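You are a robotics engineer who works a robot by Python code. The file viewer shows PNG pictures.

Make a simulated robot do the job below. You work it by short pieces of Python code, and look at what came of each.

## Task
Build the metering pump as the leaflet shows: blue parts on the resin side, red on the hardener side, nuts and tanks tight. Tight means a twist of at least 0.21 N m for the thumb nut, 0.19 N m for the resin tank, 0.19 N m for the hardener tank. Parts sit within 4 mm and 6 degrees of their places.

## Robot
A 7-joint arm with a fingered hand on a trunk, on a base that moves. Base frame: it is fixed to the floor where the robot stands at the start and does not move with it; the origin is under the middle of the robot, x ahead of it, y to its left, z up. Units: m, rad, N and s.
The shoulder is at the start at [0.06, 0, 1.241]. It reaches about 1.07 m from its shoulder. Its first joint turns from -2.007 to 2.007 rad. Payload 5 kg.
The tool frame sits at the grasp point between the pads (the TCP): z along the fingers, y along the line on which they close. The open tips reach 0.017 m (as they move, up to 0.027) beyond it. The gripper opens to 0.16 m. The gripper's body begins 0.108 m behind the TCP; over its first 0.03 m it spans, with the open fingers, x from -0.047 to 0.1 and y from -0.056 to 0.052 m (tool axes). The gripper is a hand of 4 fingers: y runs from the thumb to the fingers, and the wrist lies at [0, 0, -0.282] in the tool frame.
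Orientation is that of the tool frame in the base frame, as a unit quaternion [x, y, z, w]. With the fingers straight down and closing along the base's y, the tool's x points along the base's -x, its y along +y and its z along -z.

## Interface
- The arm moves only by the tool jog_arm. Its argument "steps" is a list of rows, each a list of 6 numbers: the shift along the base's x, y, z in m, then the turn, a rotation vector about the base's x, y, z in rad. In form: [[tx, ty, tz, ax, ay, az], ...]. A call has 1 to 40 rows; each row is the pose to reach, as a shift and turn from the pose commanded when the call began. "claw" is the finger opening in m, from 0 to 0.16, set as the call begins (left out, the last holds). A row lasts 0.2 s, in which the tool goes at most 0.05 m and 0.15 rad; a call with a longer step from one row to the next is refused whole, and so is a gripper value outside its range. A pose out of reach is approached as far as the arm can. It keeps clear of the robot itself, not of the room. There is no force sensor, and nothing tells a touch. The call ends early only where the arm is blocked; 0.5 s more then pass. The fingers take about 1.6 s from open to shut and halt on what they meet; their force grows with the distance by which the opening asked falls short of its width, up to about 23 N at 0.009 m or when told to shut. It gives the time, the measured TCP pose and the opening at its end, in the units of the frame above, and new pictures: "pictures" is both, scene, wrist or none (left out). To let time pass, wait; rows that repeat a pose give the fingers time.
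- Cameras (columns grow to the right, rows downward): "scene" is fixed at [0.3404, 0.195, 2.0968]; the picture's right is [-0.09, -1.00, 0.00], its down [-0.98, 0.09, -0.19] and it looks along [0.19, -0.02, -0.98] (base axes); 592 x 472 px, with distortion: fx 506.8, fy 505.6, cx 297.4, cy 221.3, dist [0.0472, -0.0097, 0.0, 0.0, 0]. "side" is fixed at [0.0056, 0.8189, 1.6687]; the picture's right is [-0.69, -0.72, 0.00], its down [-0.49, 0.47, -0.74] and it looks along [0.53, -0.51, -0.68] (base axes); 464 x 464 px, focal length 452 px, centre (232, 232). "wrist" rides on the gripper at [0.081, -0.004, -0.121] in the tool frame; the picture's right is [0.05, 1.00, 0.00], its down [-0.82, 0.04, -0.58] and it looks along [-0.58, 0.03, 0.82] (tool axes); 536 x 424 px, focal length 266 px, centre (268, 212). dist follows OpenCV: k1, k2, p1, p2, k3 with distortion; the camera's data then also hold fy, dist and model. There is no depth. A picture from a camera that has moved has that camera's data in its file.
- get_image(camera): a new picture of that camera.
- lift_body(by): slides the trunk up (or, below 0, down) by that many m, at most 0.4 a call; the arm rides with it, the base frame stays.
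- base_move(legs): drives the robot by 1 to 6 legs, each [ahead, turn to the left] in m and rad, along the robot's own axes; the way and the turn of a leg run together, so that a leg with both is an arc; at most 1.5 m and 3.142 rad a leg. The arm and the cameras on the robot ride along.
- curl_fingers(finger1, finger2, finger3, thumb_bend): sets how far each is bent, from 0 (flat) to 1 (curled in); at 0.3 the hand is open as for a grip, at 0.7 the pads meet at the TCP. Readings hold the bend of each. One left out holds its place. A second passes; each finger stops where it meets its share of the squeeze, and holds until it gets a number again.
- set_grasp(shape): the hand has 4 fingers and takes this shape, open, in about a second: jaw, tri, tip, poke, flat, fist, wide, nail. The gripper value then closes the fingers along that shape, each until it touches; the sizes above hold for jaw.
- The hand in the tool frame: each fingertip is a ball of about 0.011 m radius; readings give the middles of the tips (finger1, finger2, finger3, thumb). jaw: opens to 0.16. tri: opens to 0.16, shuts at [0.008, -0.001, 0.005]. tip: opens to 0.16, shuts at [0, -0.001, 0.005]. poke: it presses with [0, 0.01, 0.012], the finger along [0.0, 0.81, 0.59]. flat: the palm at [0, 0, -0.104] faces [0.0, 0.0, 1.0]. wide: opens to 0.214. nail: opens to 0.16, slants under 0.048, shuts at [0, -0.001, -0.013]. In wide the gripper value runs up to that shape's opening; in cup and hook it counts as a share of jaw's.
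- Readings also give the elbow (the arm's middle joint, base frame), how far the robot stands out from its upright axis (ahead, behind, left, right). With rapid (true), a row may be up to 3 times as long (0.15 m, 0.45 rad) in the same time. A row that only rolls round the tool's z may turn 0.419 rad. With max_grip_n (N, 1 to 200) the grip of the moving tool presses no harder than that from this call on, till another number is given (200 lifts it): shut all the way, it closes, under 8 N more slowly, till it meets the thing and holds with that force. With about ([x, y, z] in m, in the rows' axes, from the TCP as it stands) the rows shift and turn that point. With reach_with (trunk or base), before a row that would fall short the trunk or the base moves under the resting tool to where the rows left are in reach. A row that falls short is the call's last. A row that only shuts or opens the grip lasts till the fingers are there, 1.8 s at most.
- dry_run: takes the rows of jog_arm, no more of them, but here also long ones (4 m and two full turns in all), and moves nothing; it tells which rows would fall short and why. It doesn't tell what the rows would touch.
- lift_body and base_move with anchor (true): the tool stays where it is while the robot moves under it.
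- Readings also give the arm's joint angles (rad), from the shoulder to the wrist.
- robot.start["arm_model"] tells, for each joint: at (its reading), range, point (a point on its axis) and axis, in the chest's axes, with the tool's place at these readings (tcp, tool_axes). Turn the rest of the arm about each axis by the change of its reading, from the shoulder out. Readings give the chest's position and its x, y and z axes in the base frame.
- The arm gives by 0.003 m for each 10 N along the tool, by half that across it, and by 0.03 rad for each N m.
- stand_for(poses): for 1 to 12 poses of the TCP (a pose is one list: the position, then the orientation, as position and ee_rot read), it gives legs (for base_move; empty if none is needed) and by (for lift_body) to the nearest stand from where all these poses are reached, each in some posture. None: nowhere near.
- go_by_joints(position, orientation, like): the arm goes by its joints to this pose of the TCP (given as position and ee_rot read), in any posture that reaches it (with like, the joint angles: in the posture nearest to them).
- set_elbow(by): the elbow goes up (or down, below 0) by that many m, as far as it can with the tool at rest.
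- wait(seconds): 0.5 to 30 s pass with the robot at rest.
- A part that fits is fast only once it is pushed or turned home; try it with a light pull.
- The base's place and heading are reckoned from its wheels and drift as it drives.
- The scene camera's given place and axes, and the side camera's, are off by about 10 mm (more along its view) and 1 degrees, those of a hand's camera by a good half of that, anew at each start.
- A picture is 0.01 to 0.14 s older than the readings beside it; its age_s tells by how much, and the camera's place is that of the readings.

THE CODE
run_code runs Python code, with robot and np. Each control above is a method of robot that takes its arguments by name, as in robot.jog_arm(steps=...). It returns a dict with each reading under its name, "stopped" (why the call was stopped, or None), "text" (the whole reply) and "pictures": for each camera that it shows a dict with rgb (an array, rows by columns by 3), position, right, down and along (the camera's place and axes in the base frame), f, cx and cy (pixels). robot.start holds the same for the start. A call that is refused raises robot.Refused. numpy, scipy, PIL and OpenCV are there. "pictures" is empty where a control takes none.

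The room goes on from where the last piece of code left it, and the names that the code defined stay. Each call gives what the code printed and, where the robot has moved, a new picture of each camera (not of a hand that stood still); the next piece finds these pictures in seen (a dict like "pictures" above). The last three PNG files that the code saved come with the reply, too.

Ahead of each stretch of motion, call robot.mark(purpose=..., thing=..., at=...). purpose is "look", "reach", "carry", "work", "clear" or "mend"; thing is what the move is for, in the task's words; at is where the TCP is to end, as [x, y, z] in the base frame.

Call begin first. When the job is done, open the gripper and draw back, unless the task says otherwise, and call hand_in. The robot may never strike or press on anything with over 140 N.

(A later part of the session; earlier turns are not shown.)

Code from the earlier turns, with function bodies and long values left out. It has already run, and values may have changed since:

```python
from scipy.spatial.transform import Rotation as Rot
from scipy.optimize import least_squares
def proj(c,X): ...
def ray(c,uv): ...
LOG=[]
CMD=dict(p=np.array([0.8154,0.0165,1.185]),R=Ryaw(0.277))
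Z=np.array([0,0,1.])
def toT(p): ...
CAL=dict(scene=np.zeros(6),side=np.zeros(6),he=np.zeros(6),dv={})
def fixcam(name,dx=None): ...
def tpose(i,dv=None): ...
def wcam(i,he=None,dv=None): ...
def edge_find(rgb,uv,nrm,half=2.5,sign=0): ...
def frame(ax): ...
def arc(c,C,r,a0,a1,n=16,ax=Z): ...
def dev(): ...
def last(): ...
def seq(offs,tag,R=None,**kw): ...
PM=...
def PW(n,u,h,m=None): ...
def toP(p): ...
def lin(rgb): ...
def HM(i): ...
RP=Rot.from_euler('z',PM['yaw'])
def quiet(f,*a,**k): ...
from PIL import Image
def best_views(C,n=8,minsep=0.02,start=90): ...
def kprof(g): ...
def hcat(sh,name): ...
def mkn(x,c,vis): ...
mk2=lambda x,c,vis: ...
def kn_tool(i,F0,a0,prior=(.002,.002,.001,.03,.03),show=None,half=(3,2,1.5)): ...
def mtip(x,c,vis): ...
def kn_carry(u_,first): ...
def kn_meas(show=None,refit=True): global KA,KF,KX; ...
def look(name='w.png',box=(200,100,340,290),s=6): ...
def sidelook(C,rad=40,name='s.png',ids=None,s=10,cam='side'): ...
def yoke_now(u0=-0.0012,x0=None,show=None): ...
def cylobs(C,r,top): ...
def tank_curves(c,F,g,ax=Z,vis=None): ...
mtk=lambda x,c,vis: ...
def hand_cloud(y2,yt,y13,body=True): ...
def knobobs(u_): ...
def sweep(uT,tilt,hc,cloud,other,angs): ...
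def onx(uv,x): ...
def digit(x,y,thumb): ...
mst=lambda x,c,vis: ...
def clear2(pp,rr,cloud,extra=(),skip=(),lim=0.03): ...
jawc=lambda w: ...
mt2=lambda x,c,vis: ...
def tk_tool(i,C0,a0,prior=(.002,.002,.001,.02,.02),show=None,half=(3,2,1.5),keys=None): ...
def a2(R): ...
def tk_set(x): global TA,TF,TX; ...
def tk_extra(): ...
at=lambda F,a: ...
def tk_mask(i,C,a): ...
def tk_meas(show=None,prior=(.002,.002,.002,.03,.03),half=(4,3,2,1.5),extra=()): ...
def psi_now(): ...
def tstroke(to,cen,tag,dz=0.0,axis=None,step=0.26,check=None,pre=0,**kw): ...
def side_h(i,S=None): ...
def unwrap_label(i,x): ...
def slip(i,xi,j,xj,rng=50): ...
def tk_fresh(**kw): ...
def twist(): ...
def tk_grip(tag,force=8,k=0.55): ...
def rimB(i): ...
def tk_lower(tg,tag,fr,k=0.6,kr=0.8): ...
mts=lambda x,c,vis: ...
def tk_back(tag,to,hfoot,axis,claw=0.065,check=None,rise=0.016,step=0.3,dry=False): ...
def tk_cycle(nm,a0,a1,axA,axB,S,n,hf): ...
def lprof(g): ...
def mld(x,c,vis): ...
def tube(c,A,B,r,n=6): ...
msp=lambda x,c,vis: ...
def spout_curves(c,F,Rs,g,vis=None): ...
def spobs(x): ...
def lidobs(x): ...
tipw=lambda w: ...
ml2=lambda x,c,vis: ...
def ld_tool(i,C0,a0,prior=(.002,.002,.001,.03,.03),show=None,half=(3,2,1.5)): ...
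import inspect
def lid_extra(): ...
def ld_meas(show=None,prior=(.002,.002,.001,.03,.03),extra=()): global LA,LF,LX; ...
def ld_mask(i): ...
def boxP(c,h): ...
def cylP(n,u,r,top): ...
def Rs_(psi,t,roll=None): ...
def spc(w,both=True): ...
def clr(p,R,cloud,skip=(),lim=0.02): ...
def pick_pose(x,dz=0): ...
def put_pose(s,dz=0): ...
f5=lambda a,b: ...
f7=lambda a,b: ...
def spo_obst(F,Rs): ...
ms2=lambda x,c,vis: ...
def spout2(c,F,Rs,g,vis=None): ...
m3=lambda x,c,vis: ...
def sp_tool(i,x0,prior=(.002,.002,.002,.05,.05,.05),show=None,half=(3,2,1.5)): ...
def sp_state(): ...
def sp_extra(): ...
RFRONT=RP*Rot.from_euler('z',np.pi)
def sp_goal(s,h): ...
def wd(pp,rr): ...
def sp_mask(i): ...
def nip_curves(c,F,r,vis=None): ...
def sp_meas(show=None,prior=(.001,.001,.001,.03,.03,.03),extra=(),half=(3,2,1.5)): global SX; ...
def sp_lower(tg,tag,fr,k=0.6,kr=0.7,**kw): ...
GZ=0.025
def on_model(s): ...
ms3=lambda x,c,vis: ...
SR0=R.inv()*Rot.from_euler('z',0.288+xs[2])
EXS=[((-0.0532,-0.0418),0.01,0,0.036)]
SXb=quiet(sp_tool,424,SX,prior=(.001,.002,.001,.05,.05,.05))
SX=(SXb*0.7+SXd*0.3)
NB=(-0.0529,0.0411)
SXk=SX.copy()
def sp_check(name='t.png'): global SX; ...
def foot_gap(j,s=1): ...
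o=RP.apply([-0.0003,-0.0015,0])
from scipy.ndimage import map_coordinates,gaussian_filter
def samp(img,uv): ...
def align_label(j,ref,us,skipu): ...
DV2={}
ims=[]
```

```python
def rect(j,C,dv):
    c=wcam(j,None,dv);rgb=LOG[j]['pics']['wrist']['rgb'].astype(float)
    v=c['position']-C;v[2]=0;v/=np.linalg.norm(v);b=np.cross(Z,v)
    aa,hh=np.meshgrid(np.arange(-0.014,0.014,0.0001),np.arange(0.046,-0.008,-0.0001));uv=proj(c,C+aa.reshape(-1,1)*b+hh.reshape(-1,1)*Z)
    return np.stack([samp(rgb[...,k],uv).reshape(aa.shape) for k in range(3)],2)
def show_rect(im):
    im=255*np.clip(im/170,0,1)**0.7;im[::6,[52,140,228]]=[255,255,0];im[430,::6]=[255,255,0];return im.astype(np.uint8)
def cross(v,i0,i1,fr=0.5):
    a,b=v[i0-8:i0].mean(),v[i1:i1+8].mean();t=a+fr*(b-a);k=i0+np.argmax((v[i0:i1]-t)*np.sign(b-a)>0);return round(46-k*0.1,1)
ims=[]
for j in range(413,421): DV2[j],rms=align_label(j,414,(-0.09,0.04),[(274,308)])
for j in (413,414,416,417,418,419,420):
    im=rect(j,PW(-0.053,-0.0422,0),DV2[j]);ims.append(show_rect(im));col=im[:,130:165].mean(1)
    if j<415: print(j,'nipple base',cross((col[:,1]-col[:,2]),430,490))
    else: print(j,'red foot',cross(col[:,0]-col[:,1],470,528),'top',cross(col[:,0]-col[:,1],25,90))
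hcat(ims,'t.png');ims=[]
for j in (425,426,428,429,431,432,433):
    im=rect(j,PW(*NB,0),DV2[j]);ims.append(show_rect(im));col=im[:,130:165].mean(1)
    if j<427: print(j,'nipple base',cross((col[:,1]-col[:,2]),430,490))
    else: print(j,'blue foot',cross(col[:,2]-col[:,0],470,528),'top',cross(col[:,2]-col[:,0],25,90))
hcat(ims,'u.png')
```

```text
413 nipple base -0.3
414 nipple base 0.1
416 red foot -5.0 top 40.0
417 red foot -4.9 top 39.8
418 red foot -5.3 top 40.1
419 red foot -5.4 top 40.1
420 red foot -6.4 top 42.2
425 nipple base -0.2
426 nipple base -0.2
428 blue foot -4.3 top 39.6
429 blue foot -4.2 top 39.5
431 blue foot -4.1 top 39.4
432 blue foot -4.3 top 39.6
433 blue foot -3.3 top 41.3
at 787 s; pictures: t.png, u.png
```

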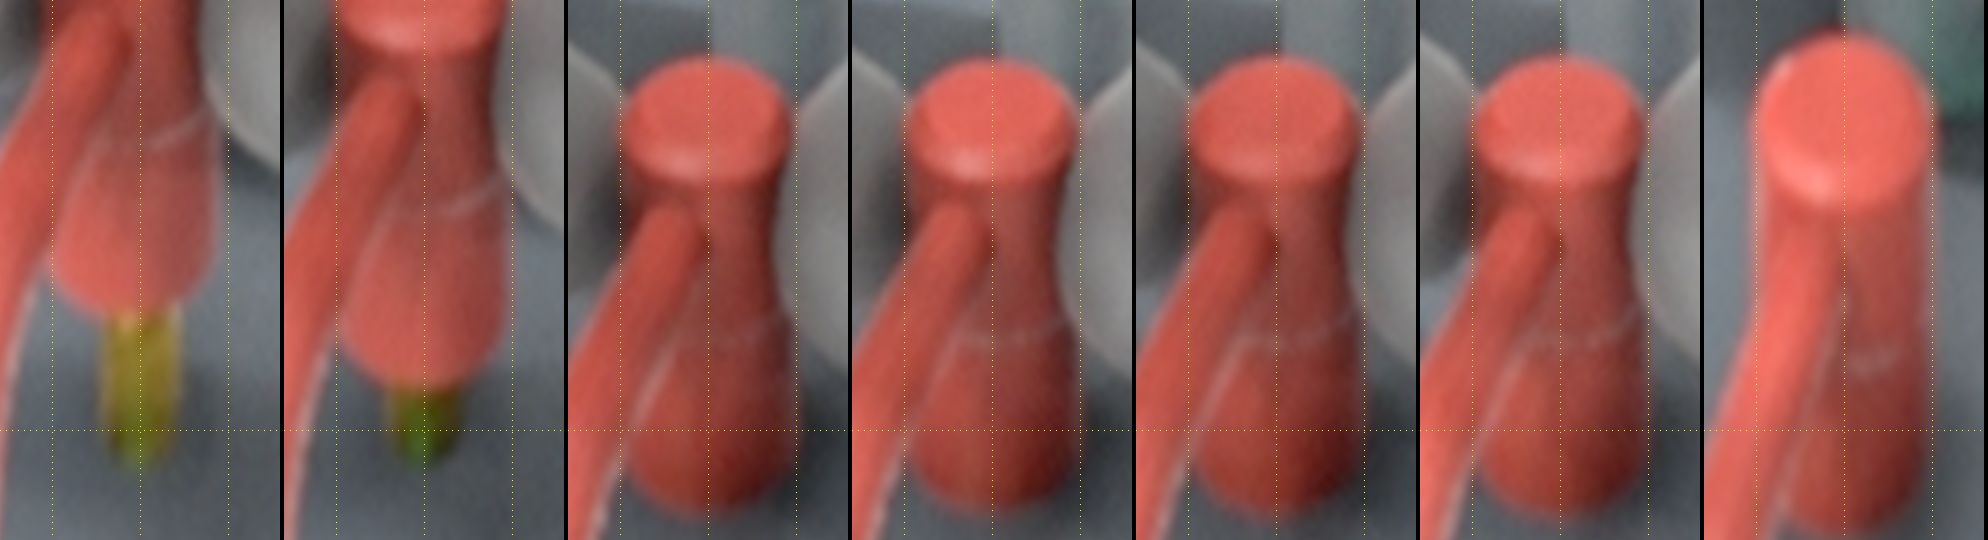

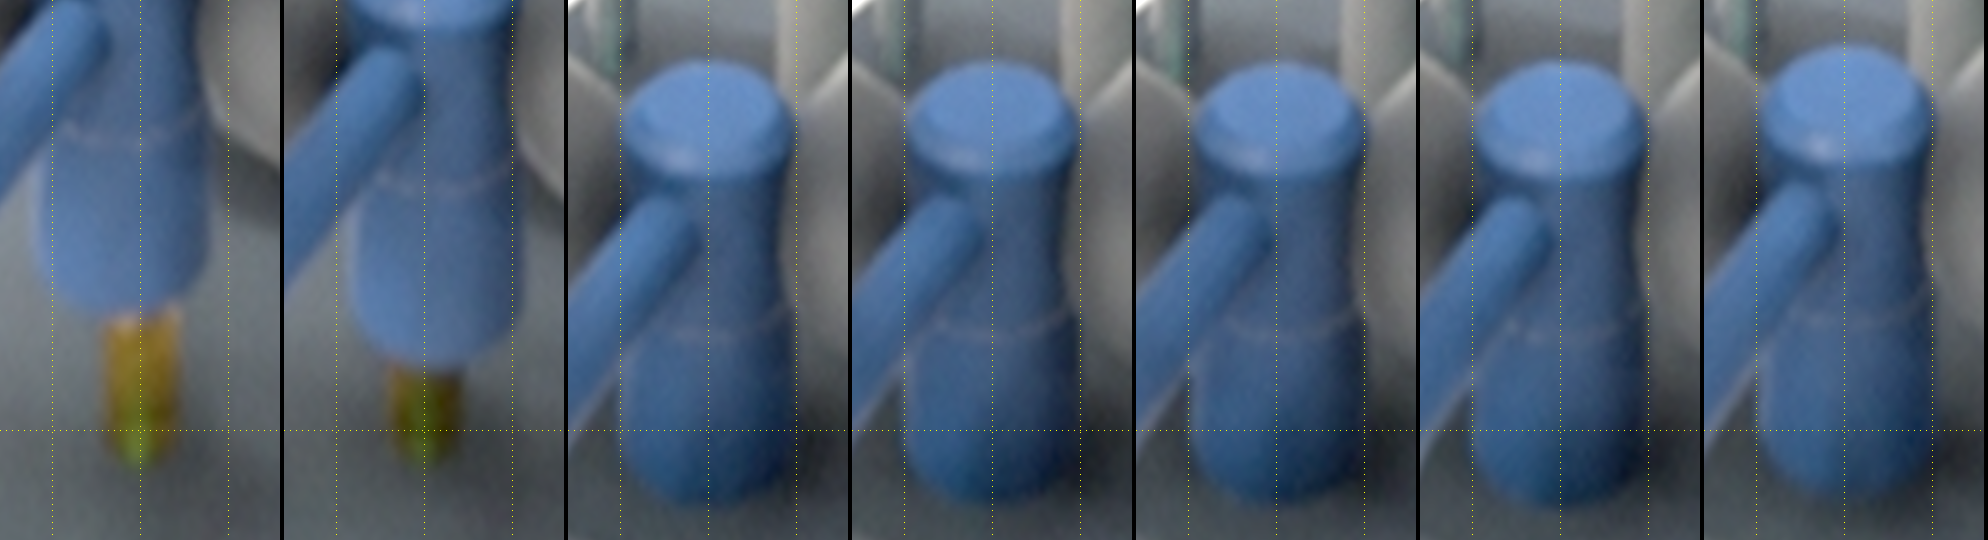

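```python
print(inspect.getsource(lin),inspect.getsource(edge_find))
def sp_chroma(j,x0,show=None,prior=(.0006,.001,.0006,.04,.04,.04)):
    w=LOG[j]['pics']['wrist'];o=w['rgb'];a=o.astype(float);ch=np.clip((a[...,2]-a[...,0])/(a[...,2]+a[...,0]+8)-0.04,0,0.30)/0.30
    HM(j);w['rgb']=np.repeat((255*ch**(1/2.2))[...,None],3,2).astype(np.uint8)
    try: x=quiet(sp_tool,j,x0,prior=prior,show=show,half=(3,2,1.5))
    finally: w['rgb']=o
    return x
sh=[];XC={}
for j in range(424,435):
    XC[j]=sp_chroma(j,SXb,show=sh if j in(424,432,434) else None);Rs=Rot.from_rotvec(XC[j][3:])*SR0
    p,R=tpose(j,DV2.get(j));F=toP(p+R.apply(XC[j][:3]-Rs.apply([0,0,GZ])));er=RP.inv().apply(((R*Rs)*RFRONT.inv()).as_rotvec())
    print(j,LOG[j]['tag'].ljust(17),(1000*XC[j][:3]).round(1),XC[j][3:].round(3),'foot',(1000*F).round(1),'err',np.degrees(er).round(1),'dev',(1000*RP.inv().apply(p-LOG[j]['cp'])).round(1))
hcat(sh,'t.png')
```

```text
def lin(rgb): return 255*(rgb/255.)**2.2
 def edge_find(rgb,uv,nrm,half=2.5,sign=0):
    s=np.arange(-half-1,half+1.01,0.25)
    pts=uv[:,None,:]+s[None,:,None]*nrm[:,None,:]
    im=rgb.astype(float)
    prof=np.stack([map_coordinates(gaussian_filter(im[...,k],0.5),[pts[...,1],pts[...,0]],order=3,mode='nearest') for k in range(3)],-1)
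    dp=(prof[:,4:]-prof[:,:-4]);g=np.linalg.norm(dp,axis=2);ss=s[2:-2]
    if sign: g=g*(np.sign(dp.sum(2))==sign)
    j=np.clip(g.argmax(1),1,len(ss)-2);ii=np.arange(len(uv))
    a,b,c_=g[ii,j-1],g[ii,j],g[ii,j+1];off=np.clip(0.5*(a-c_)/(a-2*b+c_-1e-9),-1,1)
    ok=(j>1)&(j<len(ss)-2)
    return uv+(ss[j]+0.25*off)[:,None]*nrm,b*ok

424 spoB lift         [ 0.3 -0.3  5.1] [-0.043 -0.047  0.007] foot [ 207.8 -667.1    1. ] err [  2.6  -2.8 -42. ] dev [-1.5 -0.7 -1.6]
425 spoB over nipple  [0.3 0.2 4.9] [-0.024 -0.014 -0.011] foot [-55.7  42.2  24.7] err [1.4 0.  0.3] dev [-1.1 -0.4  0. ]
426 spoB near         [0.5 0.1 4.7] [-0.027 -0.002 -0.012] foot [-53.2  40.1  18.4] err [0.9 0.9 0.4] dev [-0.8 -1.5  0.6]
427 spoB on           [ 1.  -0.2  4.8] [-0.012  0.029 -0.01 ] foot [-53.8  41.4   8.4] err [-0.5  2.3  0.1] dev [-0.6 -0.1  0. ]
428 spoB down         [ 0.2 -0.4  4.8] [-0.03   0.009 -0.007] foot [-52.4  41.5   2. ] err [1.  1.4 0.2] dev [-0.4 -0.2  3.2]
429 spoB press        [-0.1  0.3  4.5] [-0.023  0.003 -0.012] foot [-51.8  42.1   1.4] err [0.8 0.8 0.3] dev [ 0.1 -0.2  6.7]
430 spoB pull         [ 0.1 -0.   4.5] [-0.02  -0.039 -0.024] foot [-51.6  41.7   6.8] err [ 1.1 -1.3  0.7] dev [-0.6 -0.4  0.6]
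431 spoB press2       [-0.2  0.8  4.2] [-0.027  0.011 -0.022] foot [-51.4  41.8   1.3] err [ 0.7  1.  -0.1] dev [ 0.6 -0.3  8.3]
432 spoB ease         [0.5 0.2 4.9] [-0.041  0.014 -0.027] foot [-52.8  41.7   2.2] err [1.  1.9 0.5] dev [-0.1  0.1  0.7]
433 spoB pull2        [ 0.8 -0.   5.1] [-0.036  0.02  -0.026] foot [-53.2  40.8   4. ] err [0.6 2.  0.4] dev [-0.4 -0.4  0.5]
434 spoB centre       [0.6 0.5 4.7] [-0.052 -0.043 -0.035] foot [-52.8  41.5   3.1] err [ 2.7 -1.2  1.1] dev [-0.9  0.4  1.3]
at 787 s; pictures: none, as the robot has not moved
```

```python
o=RP.apply([0.0003,0.0009,0])
seq([o+Z*0.002,o+Z*0.007,o+Z*0.013,o+Z*0.017],'spoB off',max_grip_n=10)
def sp_check2(name='t.png'):
    global SX
    i=last();SX=SXk.copy();sh=[];F=sp_meas(sh,extra=EXS);XL=SX.copy()
    CAL['dv'][i],rms=align_label(i,426,(-0.03,0.09),[(296,322),(75,140)]);DV2[i]=CAL['dv'][i]
    XC[i]=sp_chroma(i,SXb);p,R=tpose(i)
    for X_,nm in((XL,'lum'),(XC[i],'chroma'),(SXk,'kept')):
        Rs=Rot.from_rotvec(X_[3:])*SR0;F=toP(p+R.apply(X_[:3]-Rs.apply([0,0,GZ])));er=RP.inv().apply(((R*Rs)*RFRONT.inv()).as_rotvec())
        print('  ',nm,(1000*X_[:3]).round(1),X_[3:].round(3),'foot',(1000*F).round(1),'err',np.degrees(er).round(1))
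    im=rect(i,PW(*NB,0),DV2[i]);col=im[:,130:165].mean(1);print('   dev',(1000*RP.inv().apply(dev())).round(1),'blue foot',cross(col[:,2]-col[:,0],470,528),'top',cross(col[:,2]-col[:,0],25,90),'(seated -4.2, 39.5)')
    hcat([sh[0],np.array(Image.fromarray(show_rect(im)).resize((560,1080)))],name);return XL
XL=sp_check2()
a=[LOG[j]['pics']['wrist']['rgb'][100:230,240:335] for j in (424,426,last())];Image.fromarray(np.hstack(a)).resize((285*6,130*6),Image.BICUBIC).save('u.png')
```

```text
# 435 spoB off pos [0.5382 0.3469 0.945 ] w 0.0123 stopped None
   dev mm [-1.6  0.7  0. ] rot [-0.0004  0.0046  0.0019] q [-0.464, 0.475, 0.016, 2.377, -0.045, -0.14, -1.37] t 788.3
   spout foot [-53.8  40.4  19.7] rot err deg (n,u,z) [-0.7 -0.6  0.9] in hand [0.9 0.7 3.8] [-0.005 -0.014 -0.051] dev [-1.3 -0.   0.3] dv [ 0.7 -1.   0.1 -1.   2.9  0.9] w 0.0123
   lum [0.9 0.7 3.8] [-0.005 -0.014 -0.051] foot [-53.8  40.3  19.7] err [-0.7 -0.6  0.9]
   chroma [0.4 0.4 4.8] [-0.023 -0.022 -0.033] foot [-53.   40.9  19. ] err [ 0.7 -0.4  0.4]
   kept [0.7 0.1 4.5] [-0.007 -0.009 -0.014] foot [-53.5  40.2  19.1] err [ 0.   0.2 -1. ]
   dev [-1.3 -0.2  0.3] blue foot -1.5 top 42.1 (seated -4.2, 39.5)
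at 788 s; pictures: scene, wrist, side, t.png, u.png
```

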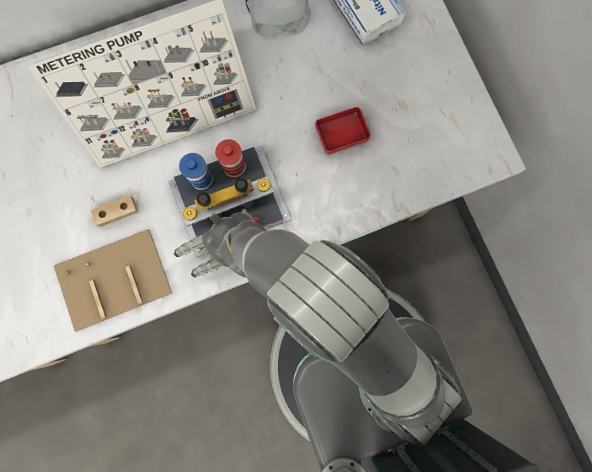

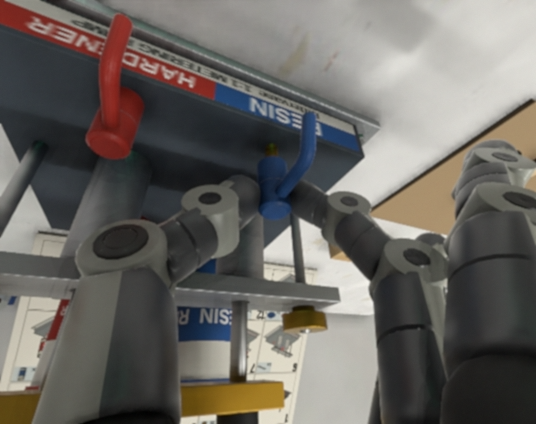

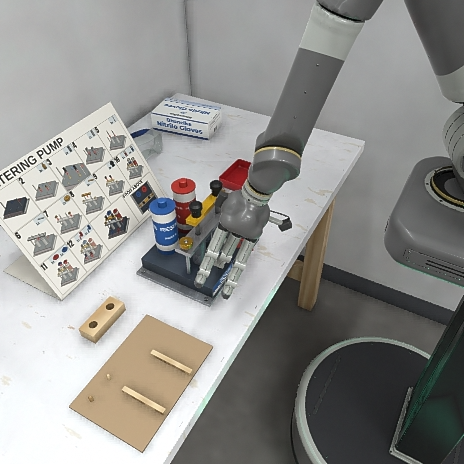

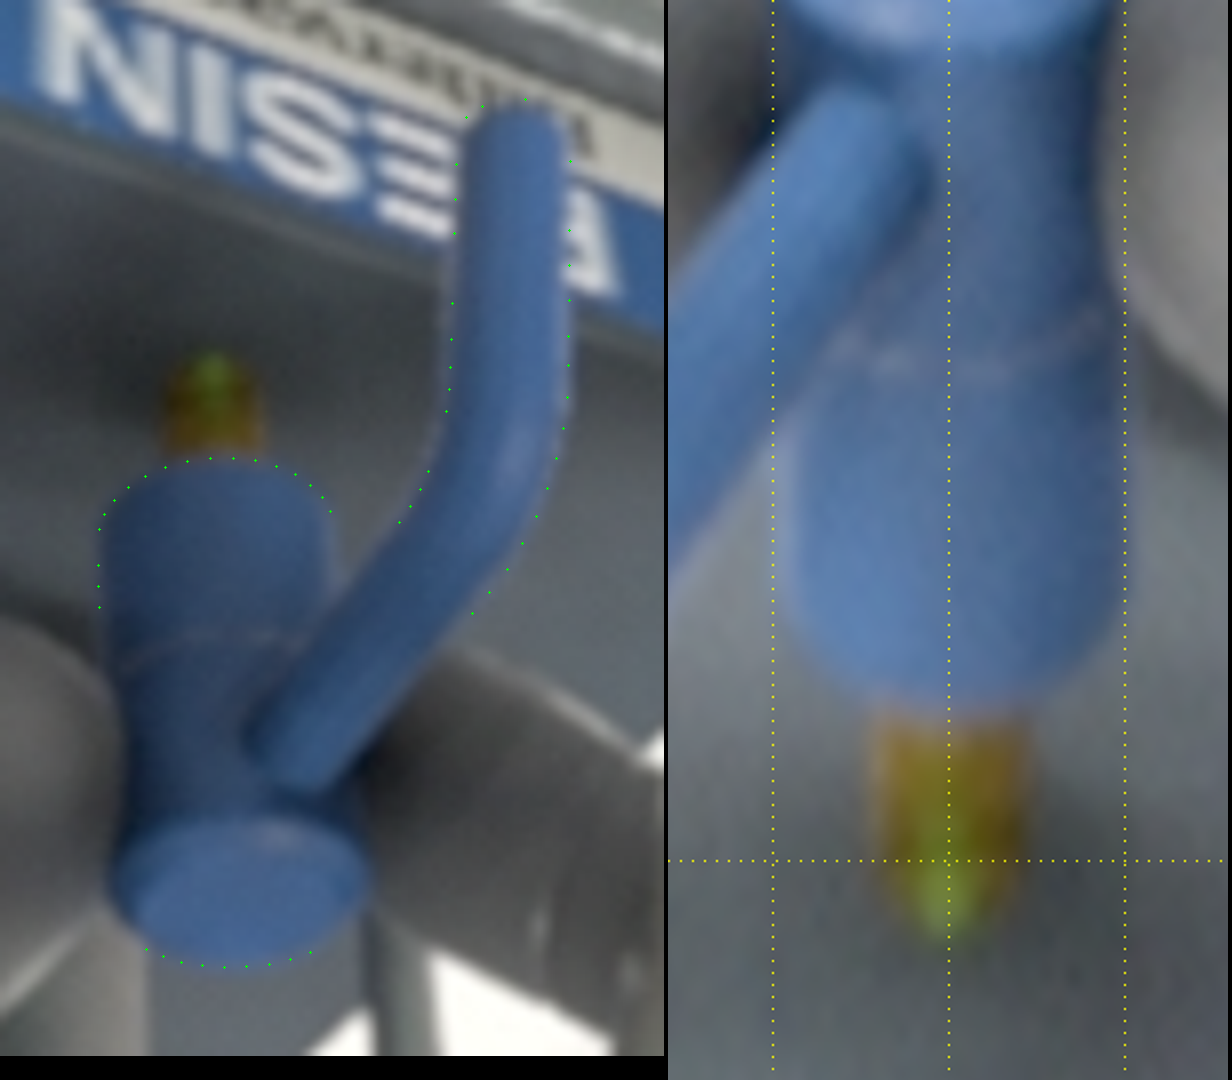

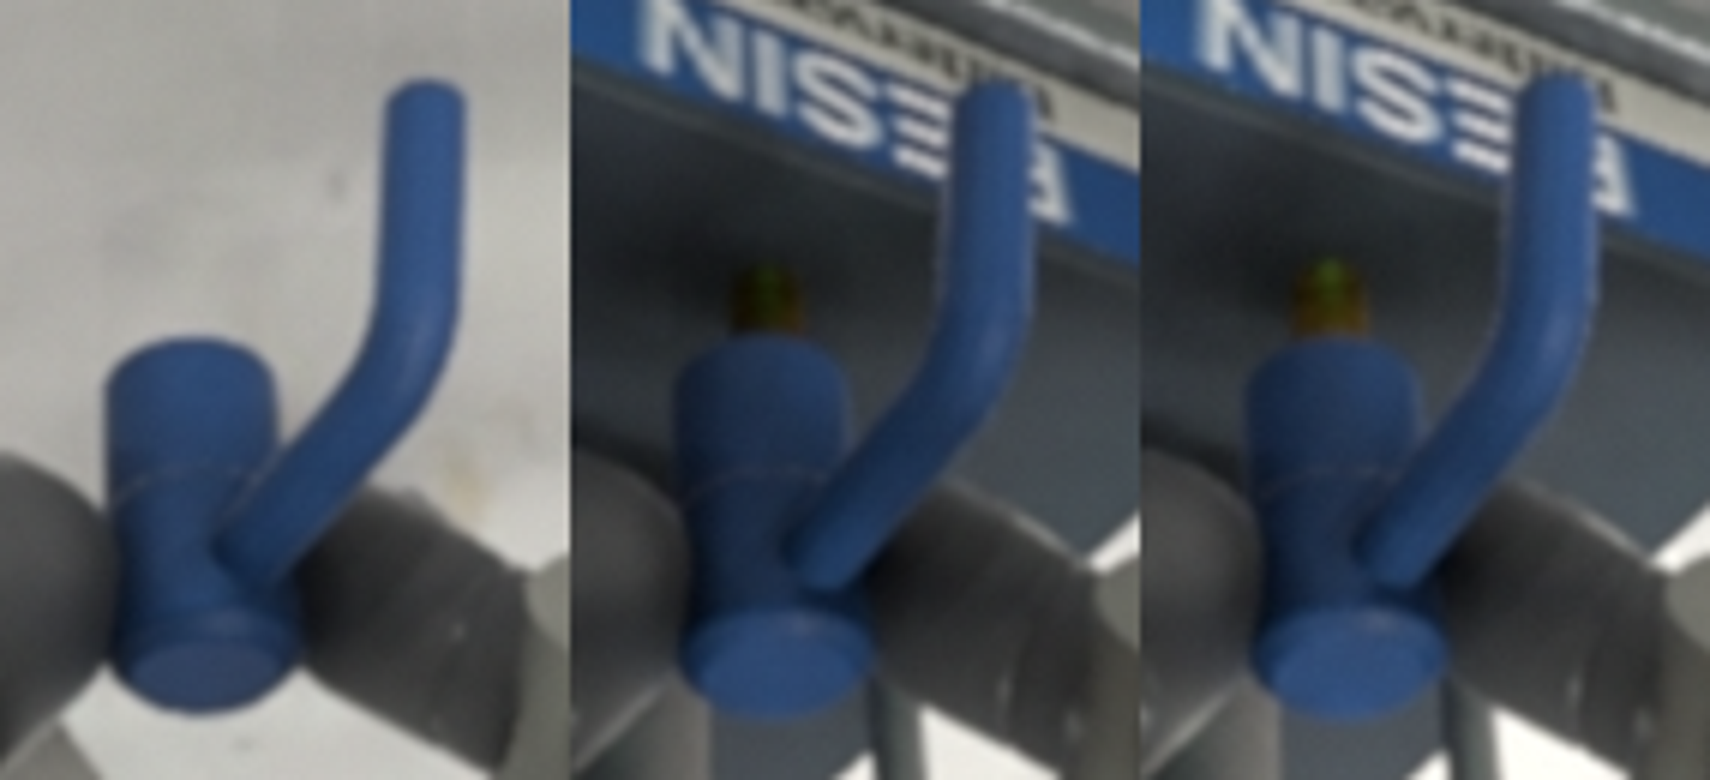

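```python
def tri(ca,ua,cb,ub):
    a,b=ray(ca,np.array(ua,float)),ray(cb,np.array(ub,float));t=np.linalg.lstsq(np.c_[a,-b],cb['position']-ca['position'],rcond=None)[0];return (ca['position']+a*t[0]+cb['position']+b*t[1])/2
sc,sd_=fixcam('scene'),fixcam('side')
L12=tri(sc,(142,136),sd_,(92,249));L11=tri(sc,(111,146),sd_,(69,274));L6=tri(sc,(94,119),sd_,(41,243));LA_=tri(sc,(225,104),sd_,(141,195));print(toT(L12),toT(L11),toT(L6),toT(LA_))
ex=frame(LA_-L11);nn=frame(np.cross(ex,L6-L11));ey=np.cross(nn,ex)
def flat(j,C,hw=0.045,res=0.0002):
    c=wcam(j);aa,bb=np.meshgrid(np.arange(-hw,hw,res),np.arange(hw,-hw,-res));uv=proj(c,C+aa.reshape(-1,1)*ex+bb.reshape(-1,1)*ey);rgb=LOG[j]['pics']['wrist']['rgb'].astype(float)
    return np.clip(np.stack([samp(rgb[...,k],uv).reshape(aa.shape) for k in range(3)],2),0,255).astype(np.uint8)
v12=best_views(L12,n=4,start=20);vA=best_views(LA_,n=4,start=20);print(v12,vA)
Image.fromarray(np.vstack([np.hstack([flat(j,L12+ey*0.005) for j,_ in v12]),np.hstack([flat(j,LA_) for j,_ in vA])])).save('t.png')
```

```text
[0.9143 0.2806 0.9003] [0.9202 0.3602 0.8866] [0.9685 0.3623 0.9632] [0.9226 0.0656 0.9103]
[(345, np.float64(0.355)), (429, np.float64(0.446)), (425, np.float64(0.455)), (417, np.float64(0.48))] [(181, np.float64(0.24)), (178, np.float64(0.253)), (405, np.float64(0.331)), (408, np.float64(0.373))]
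at 788 s; pictures: t.png
```

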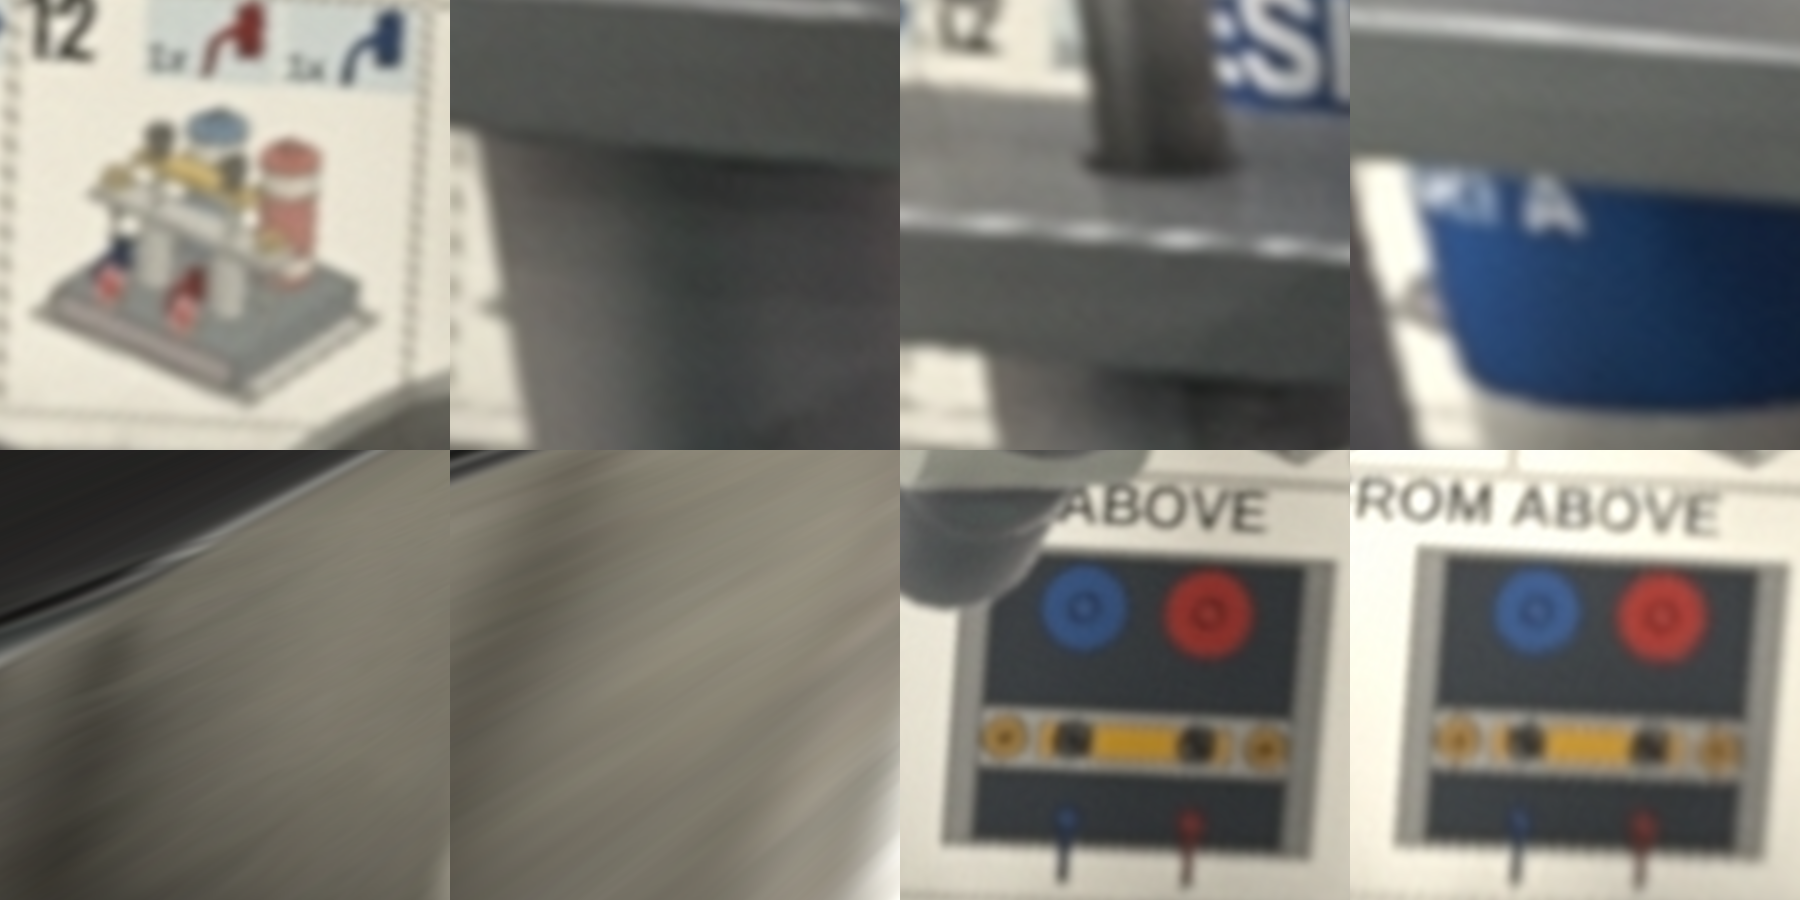

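```python
o=RP.apply([-0.0005,0.0006,0])
seq([o-Z*z for z in (0.001,0.004,0.008,0.012,0.015,0.0175,0.0195,0.0215,0.0235,0.0235)],'spoB press3',max_grip_n=14)
XL=sp_check2()
```

```text
# 436 spoB press3 pos [0.5385 0.348  0.9268] w 0.0129 stopped None
   dev mm [-0.6  1.3  5.3] rot [ 0.0036 -0.0007  0.0023] q [-0.452, 0.531, 0.028, 2.368, 0.028, -0.202, -1.417] t 790.3
   spout foot [-52.2  43.    3. ] rot err deg (n,u,z) [0.2 0.1 1.2] in hand [-0.4  0.7  3.6] [-0.025 -0.001 -0.046] dev [0.  1.2 6.3] dv [ 0.4 -0.2  1.2 -1.2  1.9  0.9] w 0.0129
   lum [-0.4  0.7  3.6] [-0.025 -0.001 -0.046] foot [-52.   41.8   2.6] err [0.2 0.1 1.1]
   chroma [-0.1  0.1  4.5] [-0.04   0.001 -0.021] foot [-51.9  41.8   1.6] err [1.4 0.8 0.1]
   kept [0.7 0.1 4.5] [-0.007 -0.009 -0.014] foot [-52.2  41.    1.3] err [ 0.1 -0.3 -1. ]
   dev [ 0.2 -0.   5.9] blue foot -4.0 top 39.4 (seated -4.2, 39.5)
at 790 s; pictures: scene, wrist, side, t.png
```

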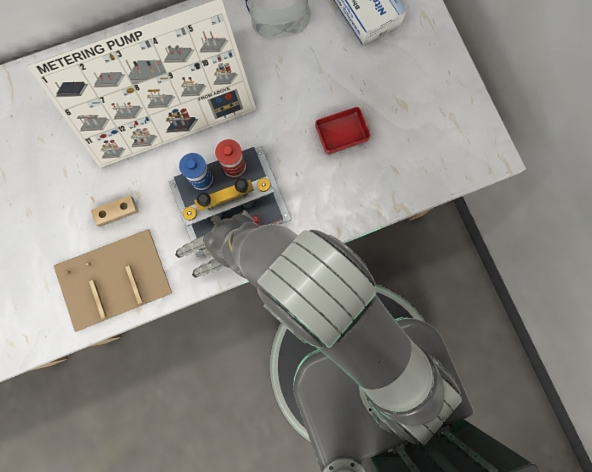

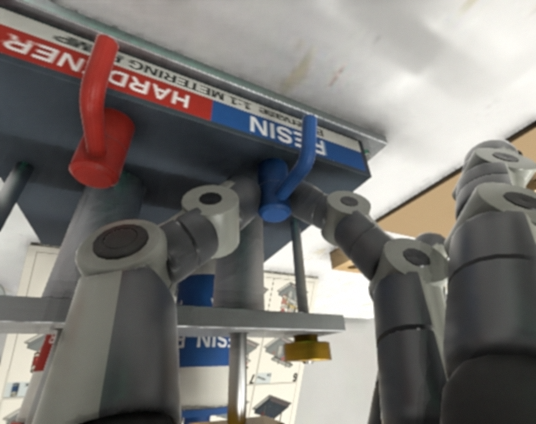

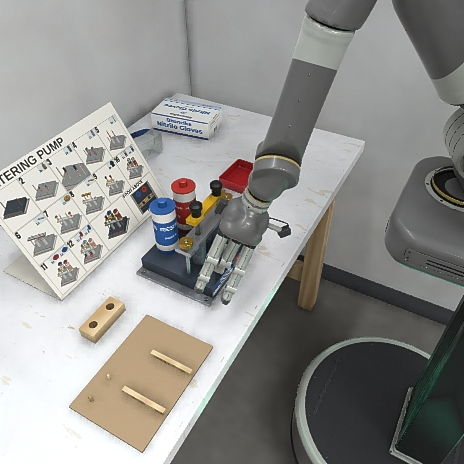

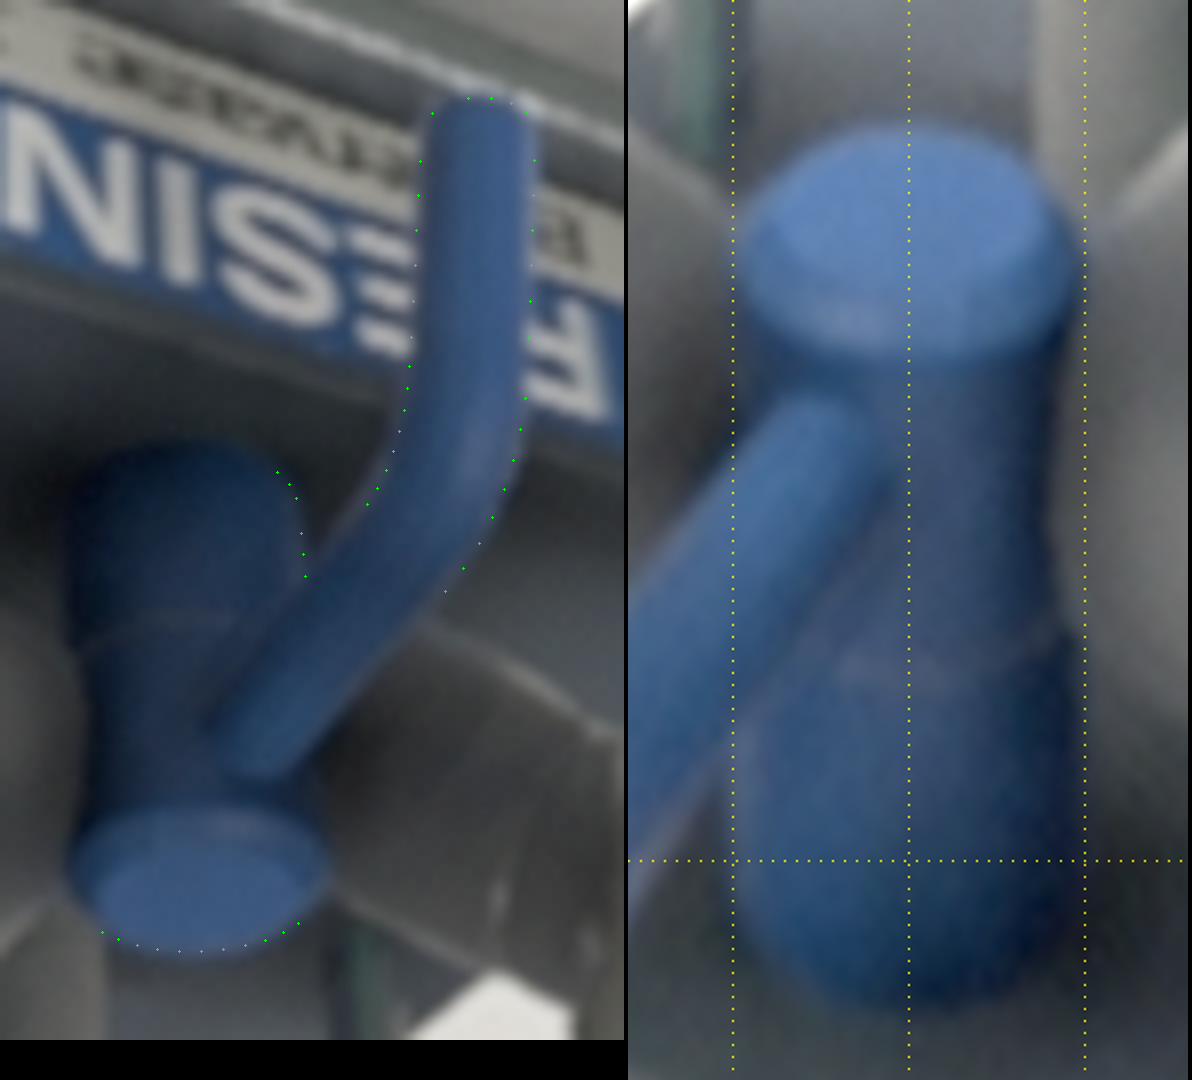

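```python
robot.mark(purpose='work',thing='blue spout',at=[float(v) for v in CMD['p']+Z*0.007])
seq([Z*0.002,Z*0.004,Z*0.0055,Z*0.0067],'spoB ease2')
XL=sp_check2()
```

```text
# 437 spoB ease2 pos [0.5376 0.3474 0.9277] w 0.0124 stopped None
   dev mm [-1.5  0.7 -0.5] rot [0.0004 0.0024 0.0023] q [-0.454, 0.524, 0.026, 2.368, 0.024, -0.19, -1.417] t 791.3
   spout foot [-53.   42.1   3.4] rot err deg (n,u,z) [0.1 0.6 1.2] in hand [0.3 0.  4. ] [-0.027  0.004 -0.046] dev [-0.3  1.1  0.7] dv [ 0.2 -0.2  0.9 -1.3  1.9  0.6] w 0.0124
   lum [0.3 0.  4. ] [-0.027  0.004 -0.046] foot [-52.7  41.1   3.1] err [0.1 0.6 1.1]
   chroma [ 0.4 -0.1  4.8] [-0.043  0.011 -0.03 ] foot [-52.9  41.5   2.3] err [1.1 1.5 0.7]
   kept [0.7 0.1 4.5] [-0.007 -0.009 -0.014] foot [-52.6  41.1   2.5] err [ 0.1 -0.1 -1. ]
   dev [-0.1  0.1  0.4] blue foot -4.4 top 39.5 (seated -4.2, 39.5)
at 791 s; pictures: scene, wrist, side, t.png
```

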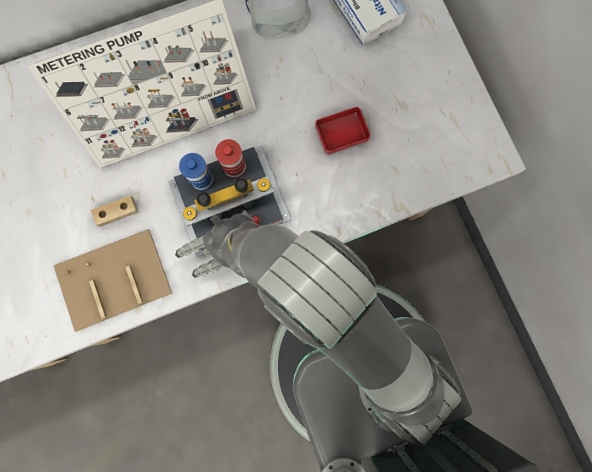

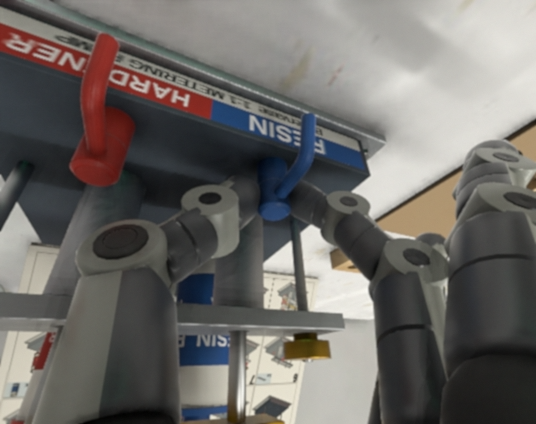

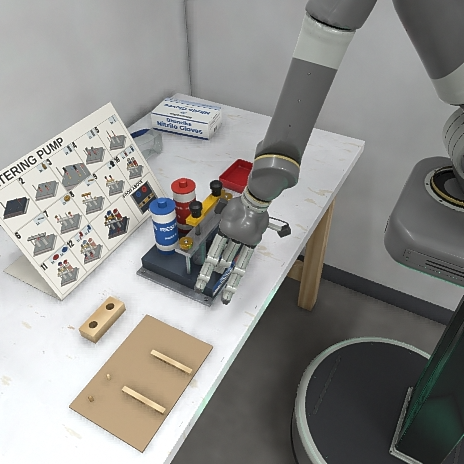

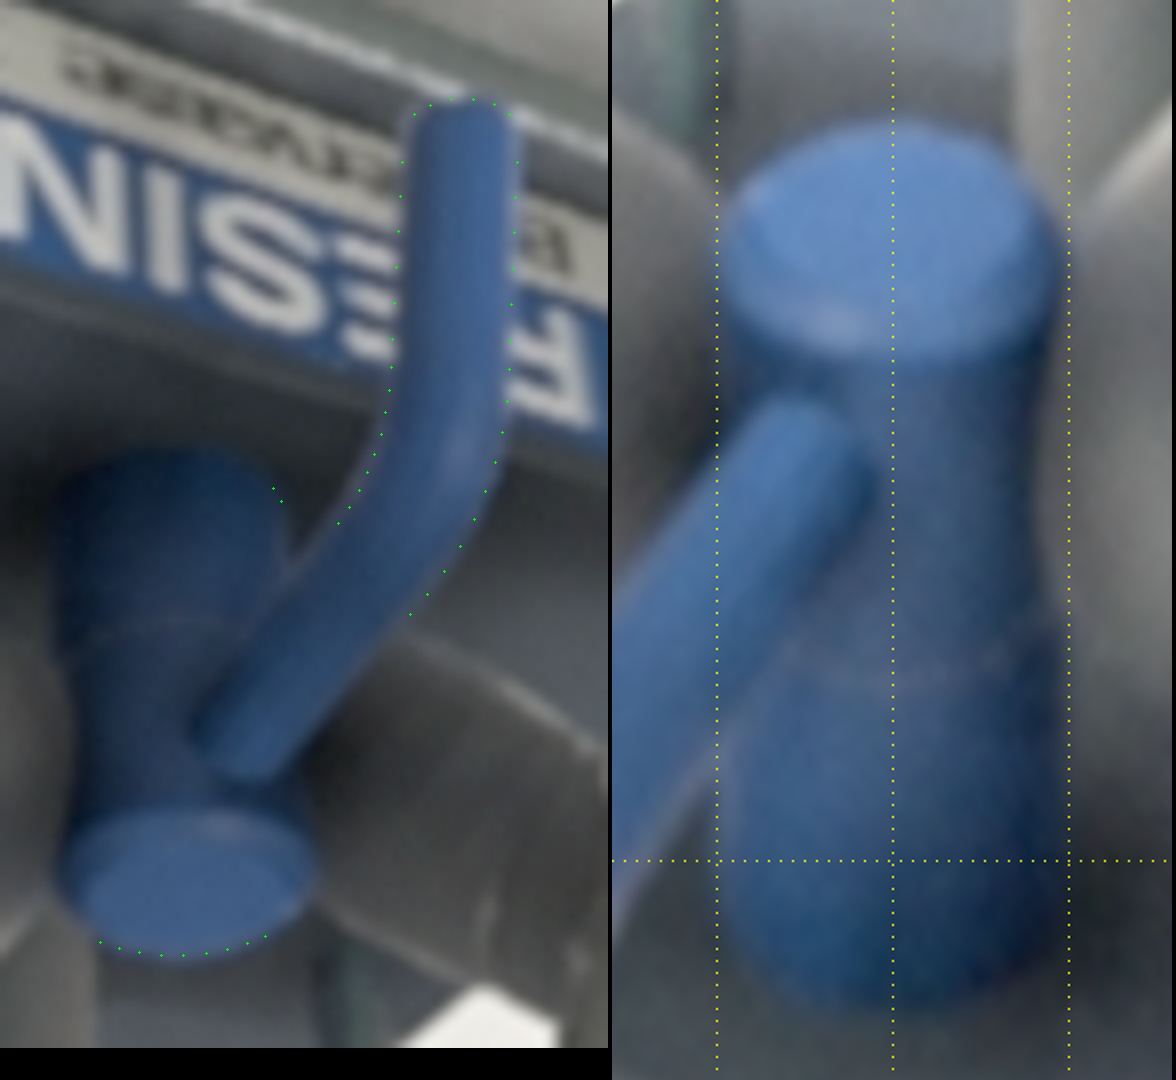

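```python
seq([Z*0.0006,Z*0.0013],'spoB pull3')
XL=sp_check2()
```

```text
# 438 spoB pull3 pos [0.5375 0.3474 0.9279] w 0.0123 stopped None
   dev mm [-1.6  0.7 -1.6] rot [-0.0002  0.0042  0.0025] q [-0.454, 0.522, 0.026, 2.368, 0.024, -0.188, -1.417] t 791.7
   spout foot [-52.9  42.    3.3] rot err deg (n,u,z) [0.  0.5 1.2] in hand [0.3 0.1 4.3] [-0.024 -0.    -0.047] dev [-0.3  0.9 -0.4] dv [ 0.3 -0.4  0.9 -1.2  2.5  0.4] w 0.0123
   lum [0.3 0.1 4.3] [-0.024 -0.    -0.047] foot [-52.6  41.2   3. ] err [0.  0.5 1.1]
   chroma [ 0.4 -0.3  4.8] [-0.033  0.003 -0.025] foot [-52.7  41.2   2.5] err [0.9 1.1 0.2]
   kept [0.7 0.1 4.5] [-0.007 -0.009 -0.014] foot [-52.7  41.1   2.6] err [ 0.1  0.  -1. ]
   dev [-0.1  0.1 -0.7] blue foot -4.4 top 39.6 (seated -4.2, 39.5)
at 792 s; pictures: scene, wrist, side, t.png
```

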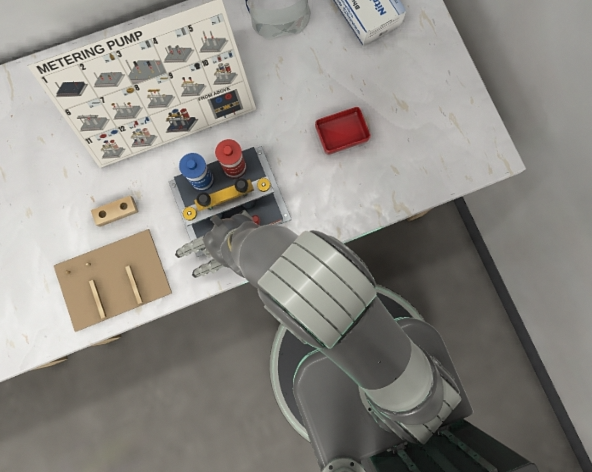

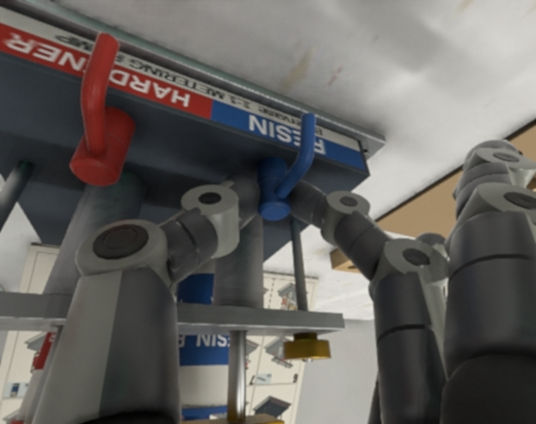

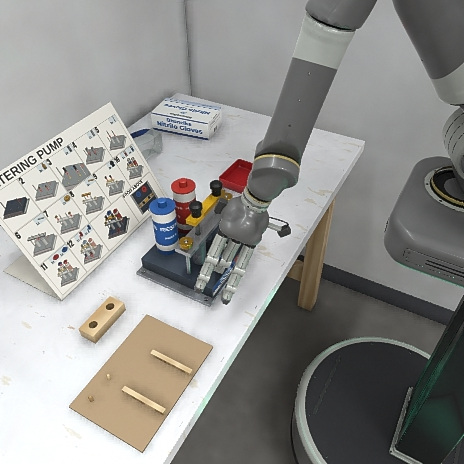

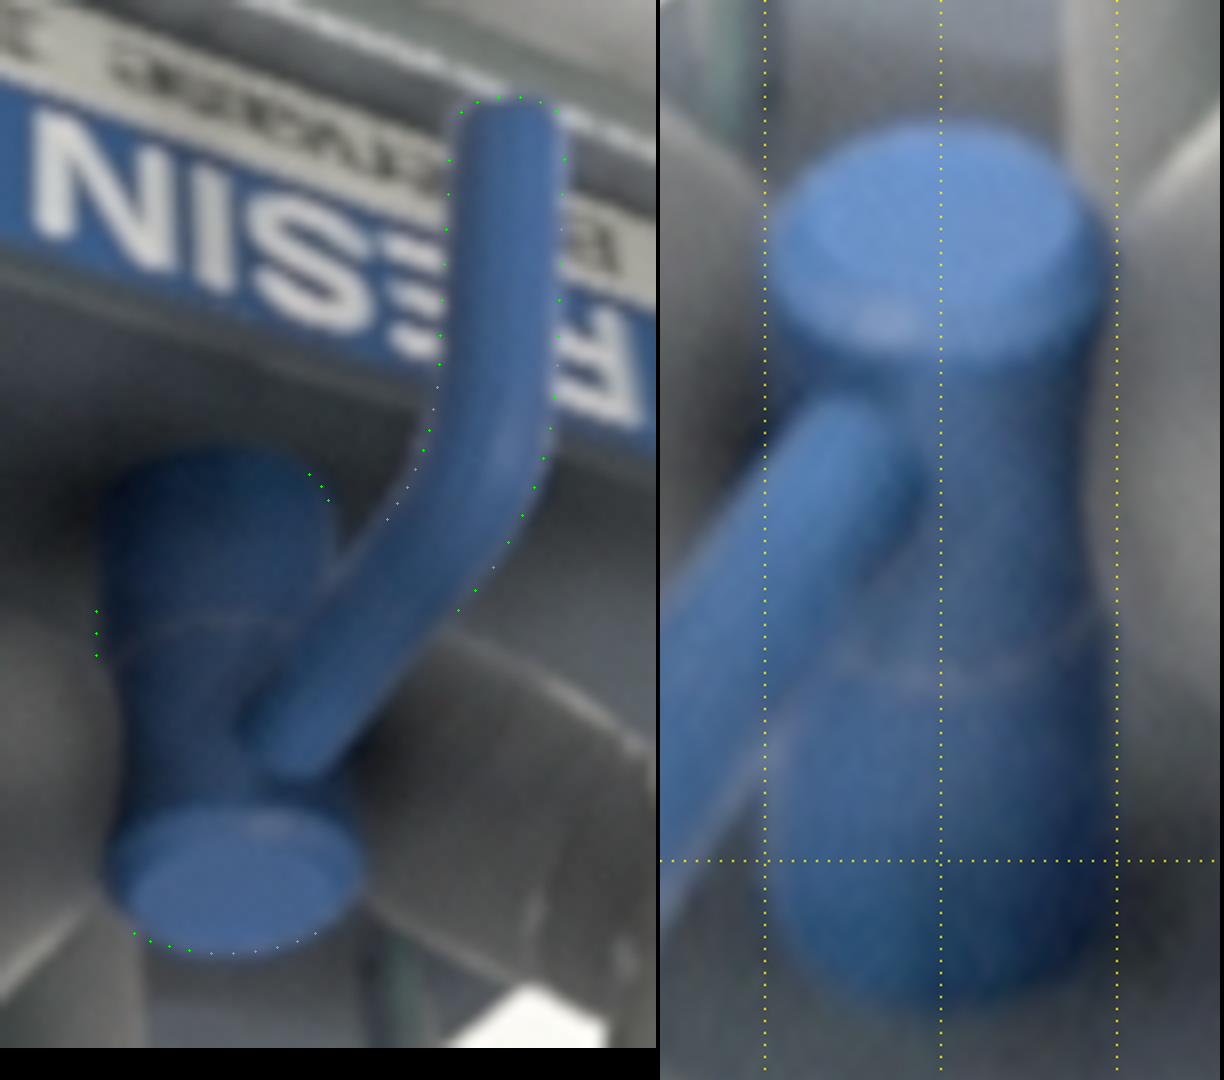

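```python
seq([Z*0.0005,Z*0.0010],'spoB pull4')
XL=sp_check2()
```

```text
# 439 spoB pull4 pos [0.5374 0.3474 0.9282] w 0.0121 stopped None
   dev mm [-1.7  0.7 -2.3] rot [-0.0022  0.004   0.0015] q [-0.456, 0.522, 0.026, 2.368, 0.023, -0.187, -1.417] t 792.2
   spout foot [-53.   41.9   3.4] rot err deg (n,u,z) [0.3 0.3 0.9] in hand [ 0.6 -0.1  4.3] [-0.026 -0.007 -0.041] dev [-0.4  0.9 -1.2] dv [ 0.2 -0.2  1.2 -1.1  2.9  0.8] w 0.0121
   lum [ 0.6 -0.1  4.3] [-0.026 -0.007 -0.041] foot [-52.8  41.1   3.2] err [0.4 0.3 0.8]
   chroma [ 0.6 -0.2  4.5] [-0.032  0.014 -0.035] foot [-53.2  41.1   3. ] err [0.3 1.6 0.7]
   kept [0.7 0.1 4.5] [-0.007 -0.009 -0.014] foot [-52.8  41.1   2.9] err [-0.   0.1 -1. ]
   dev [-0.1  0.1 -1.4] blue foot -4.3 top 39.7 (seated -4.2, 39.5)
at 792 s; pictures: scene, wrist, side, t.png
```

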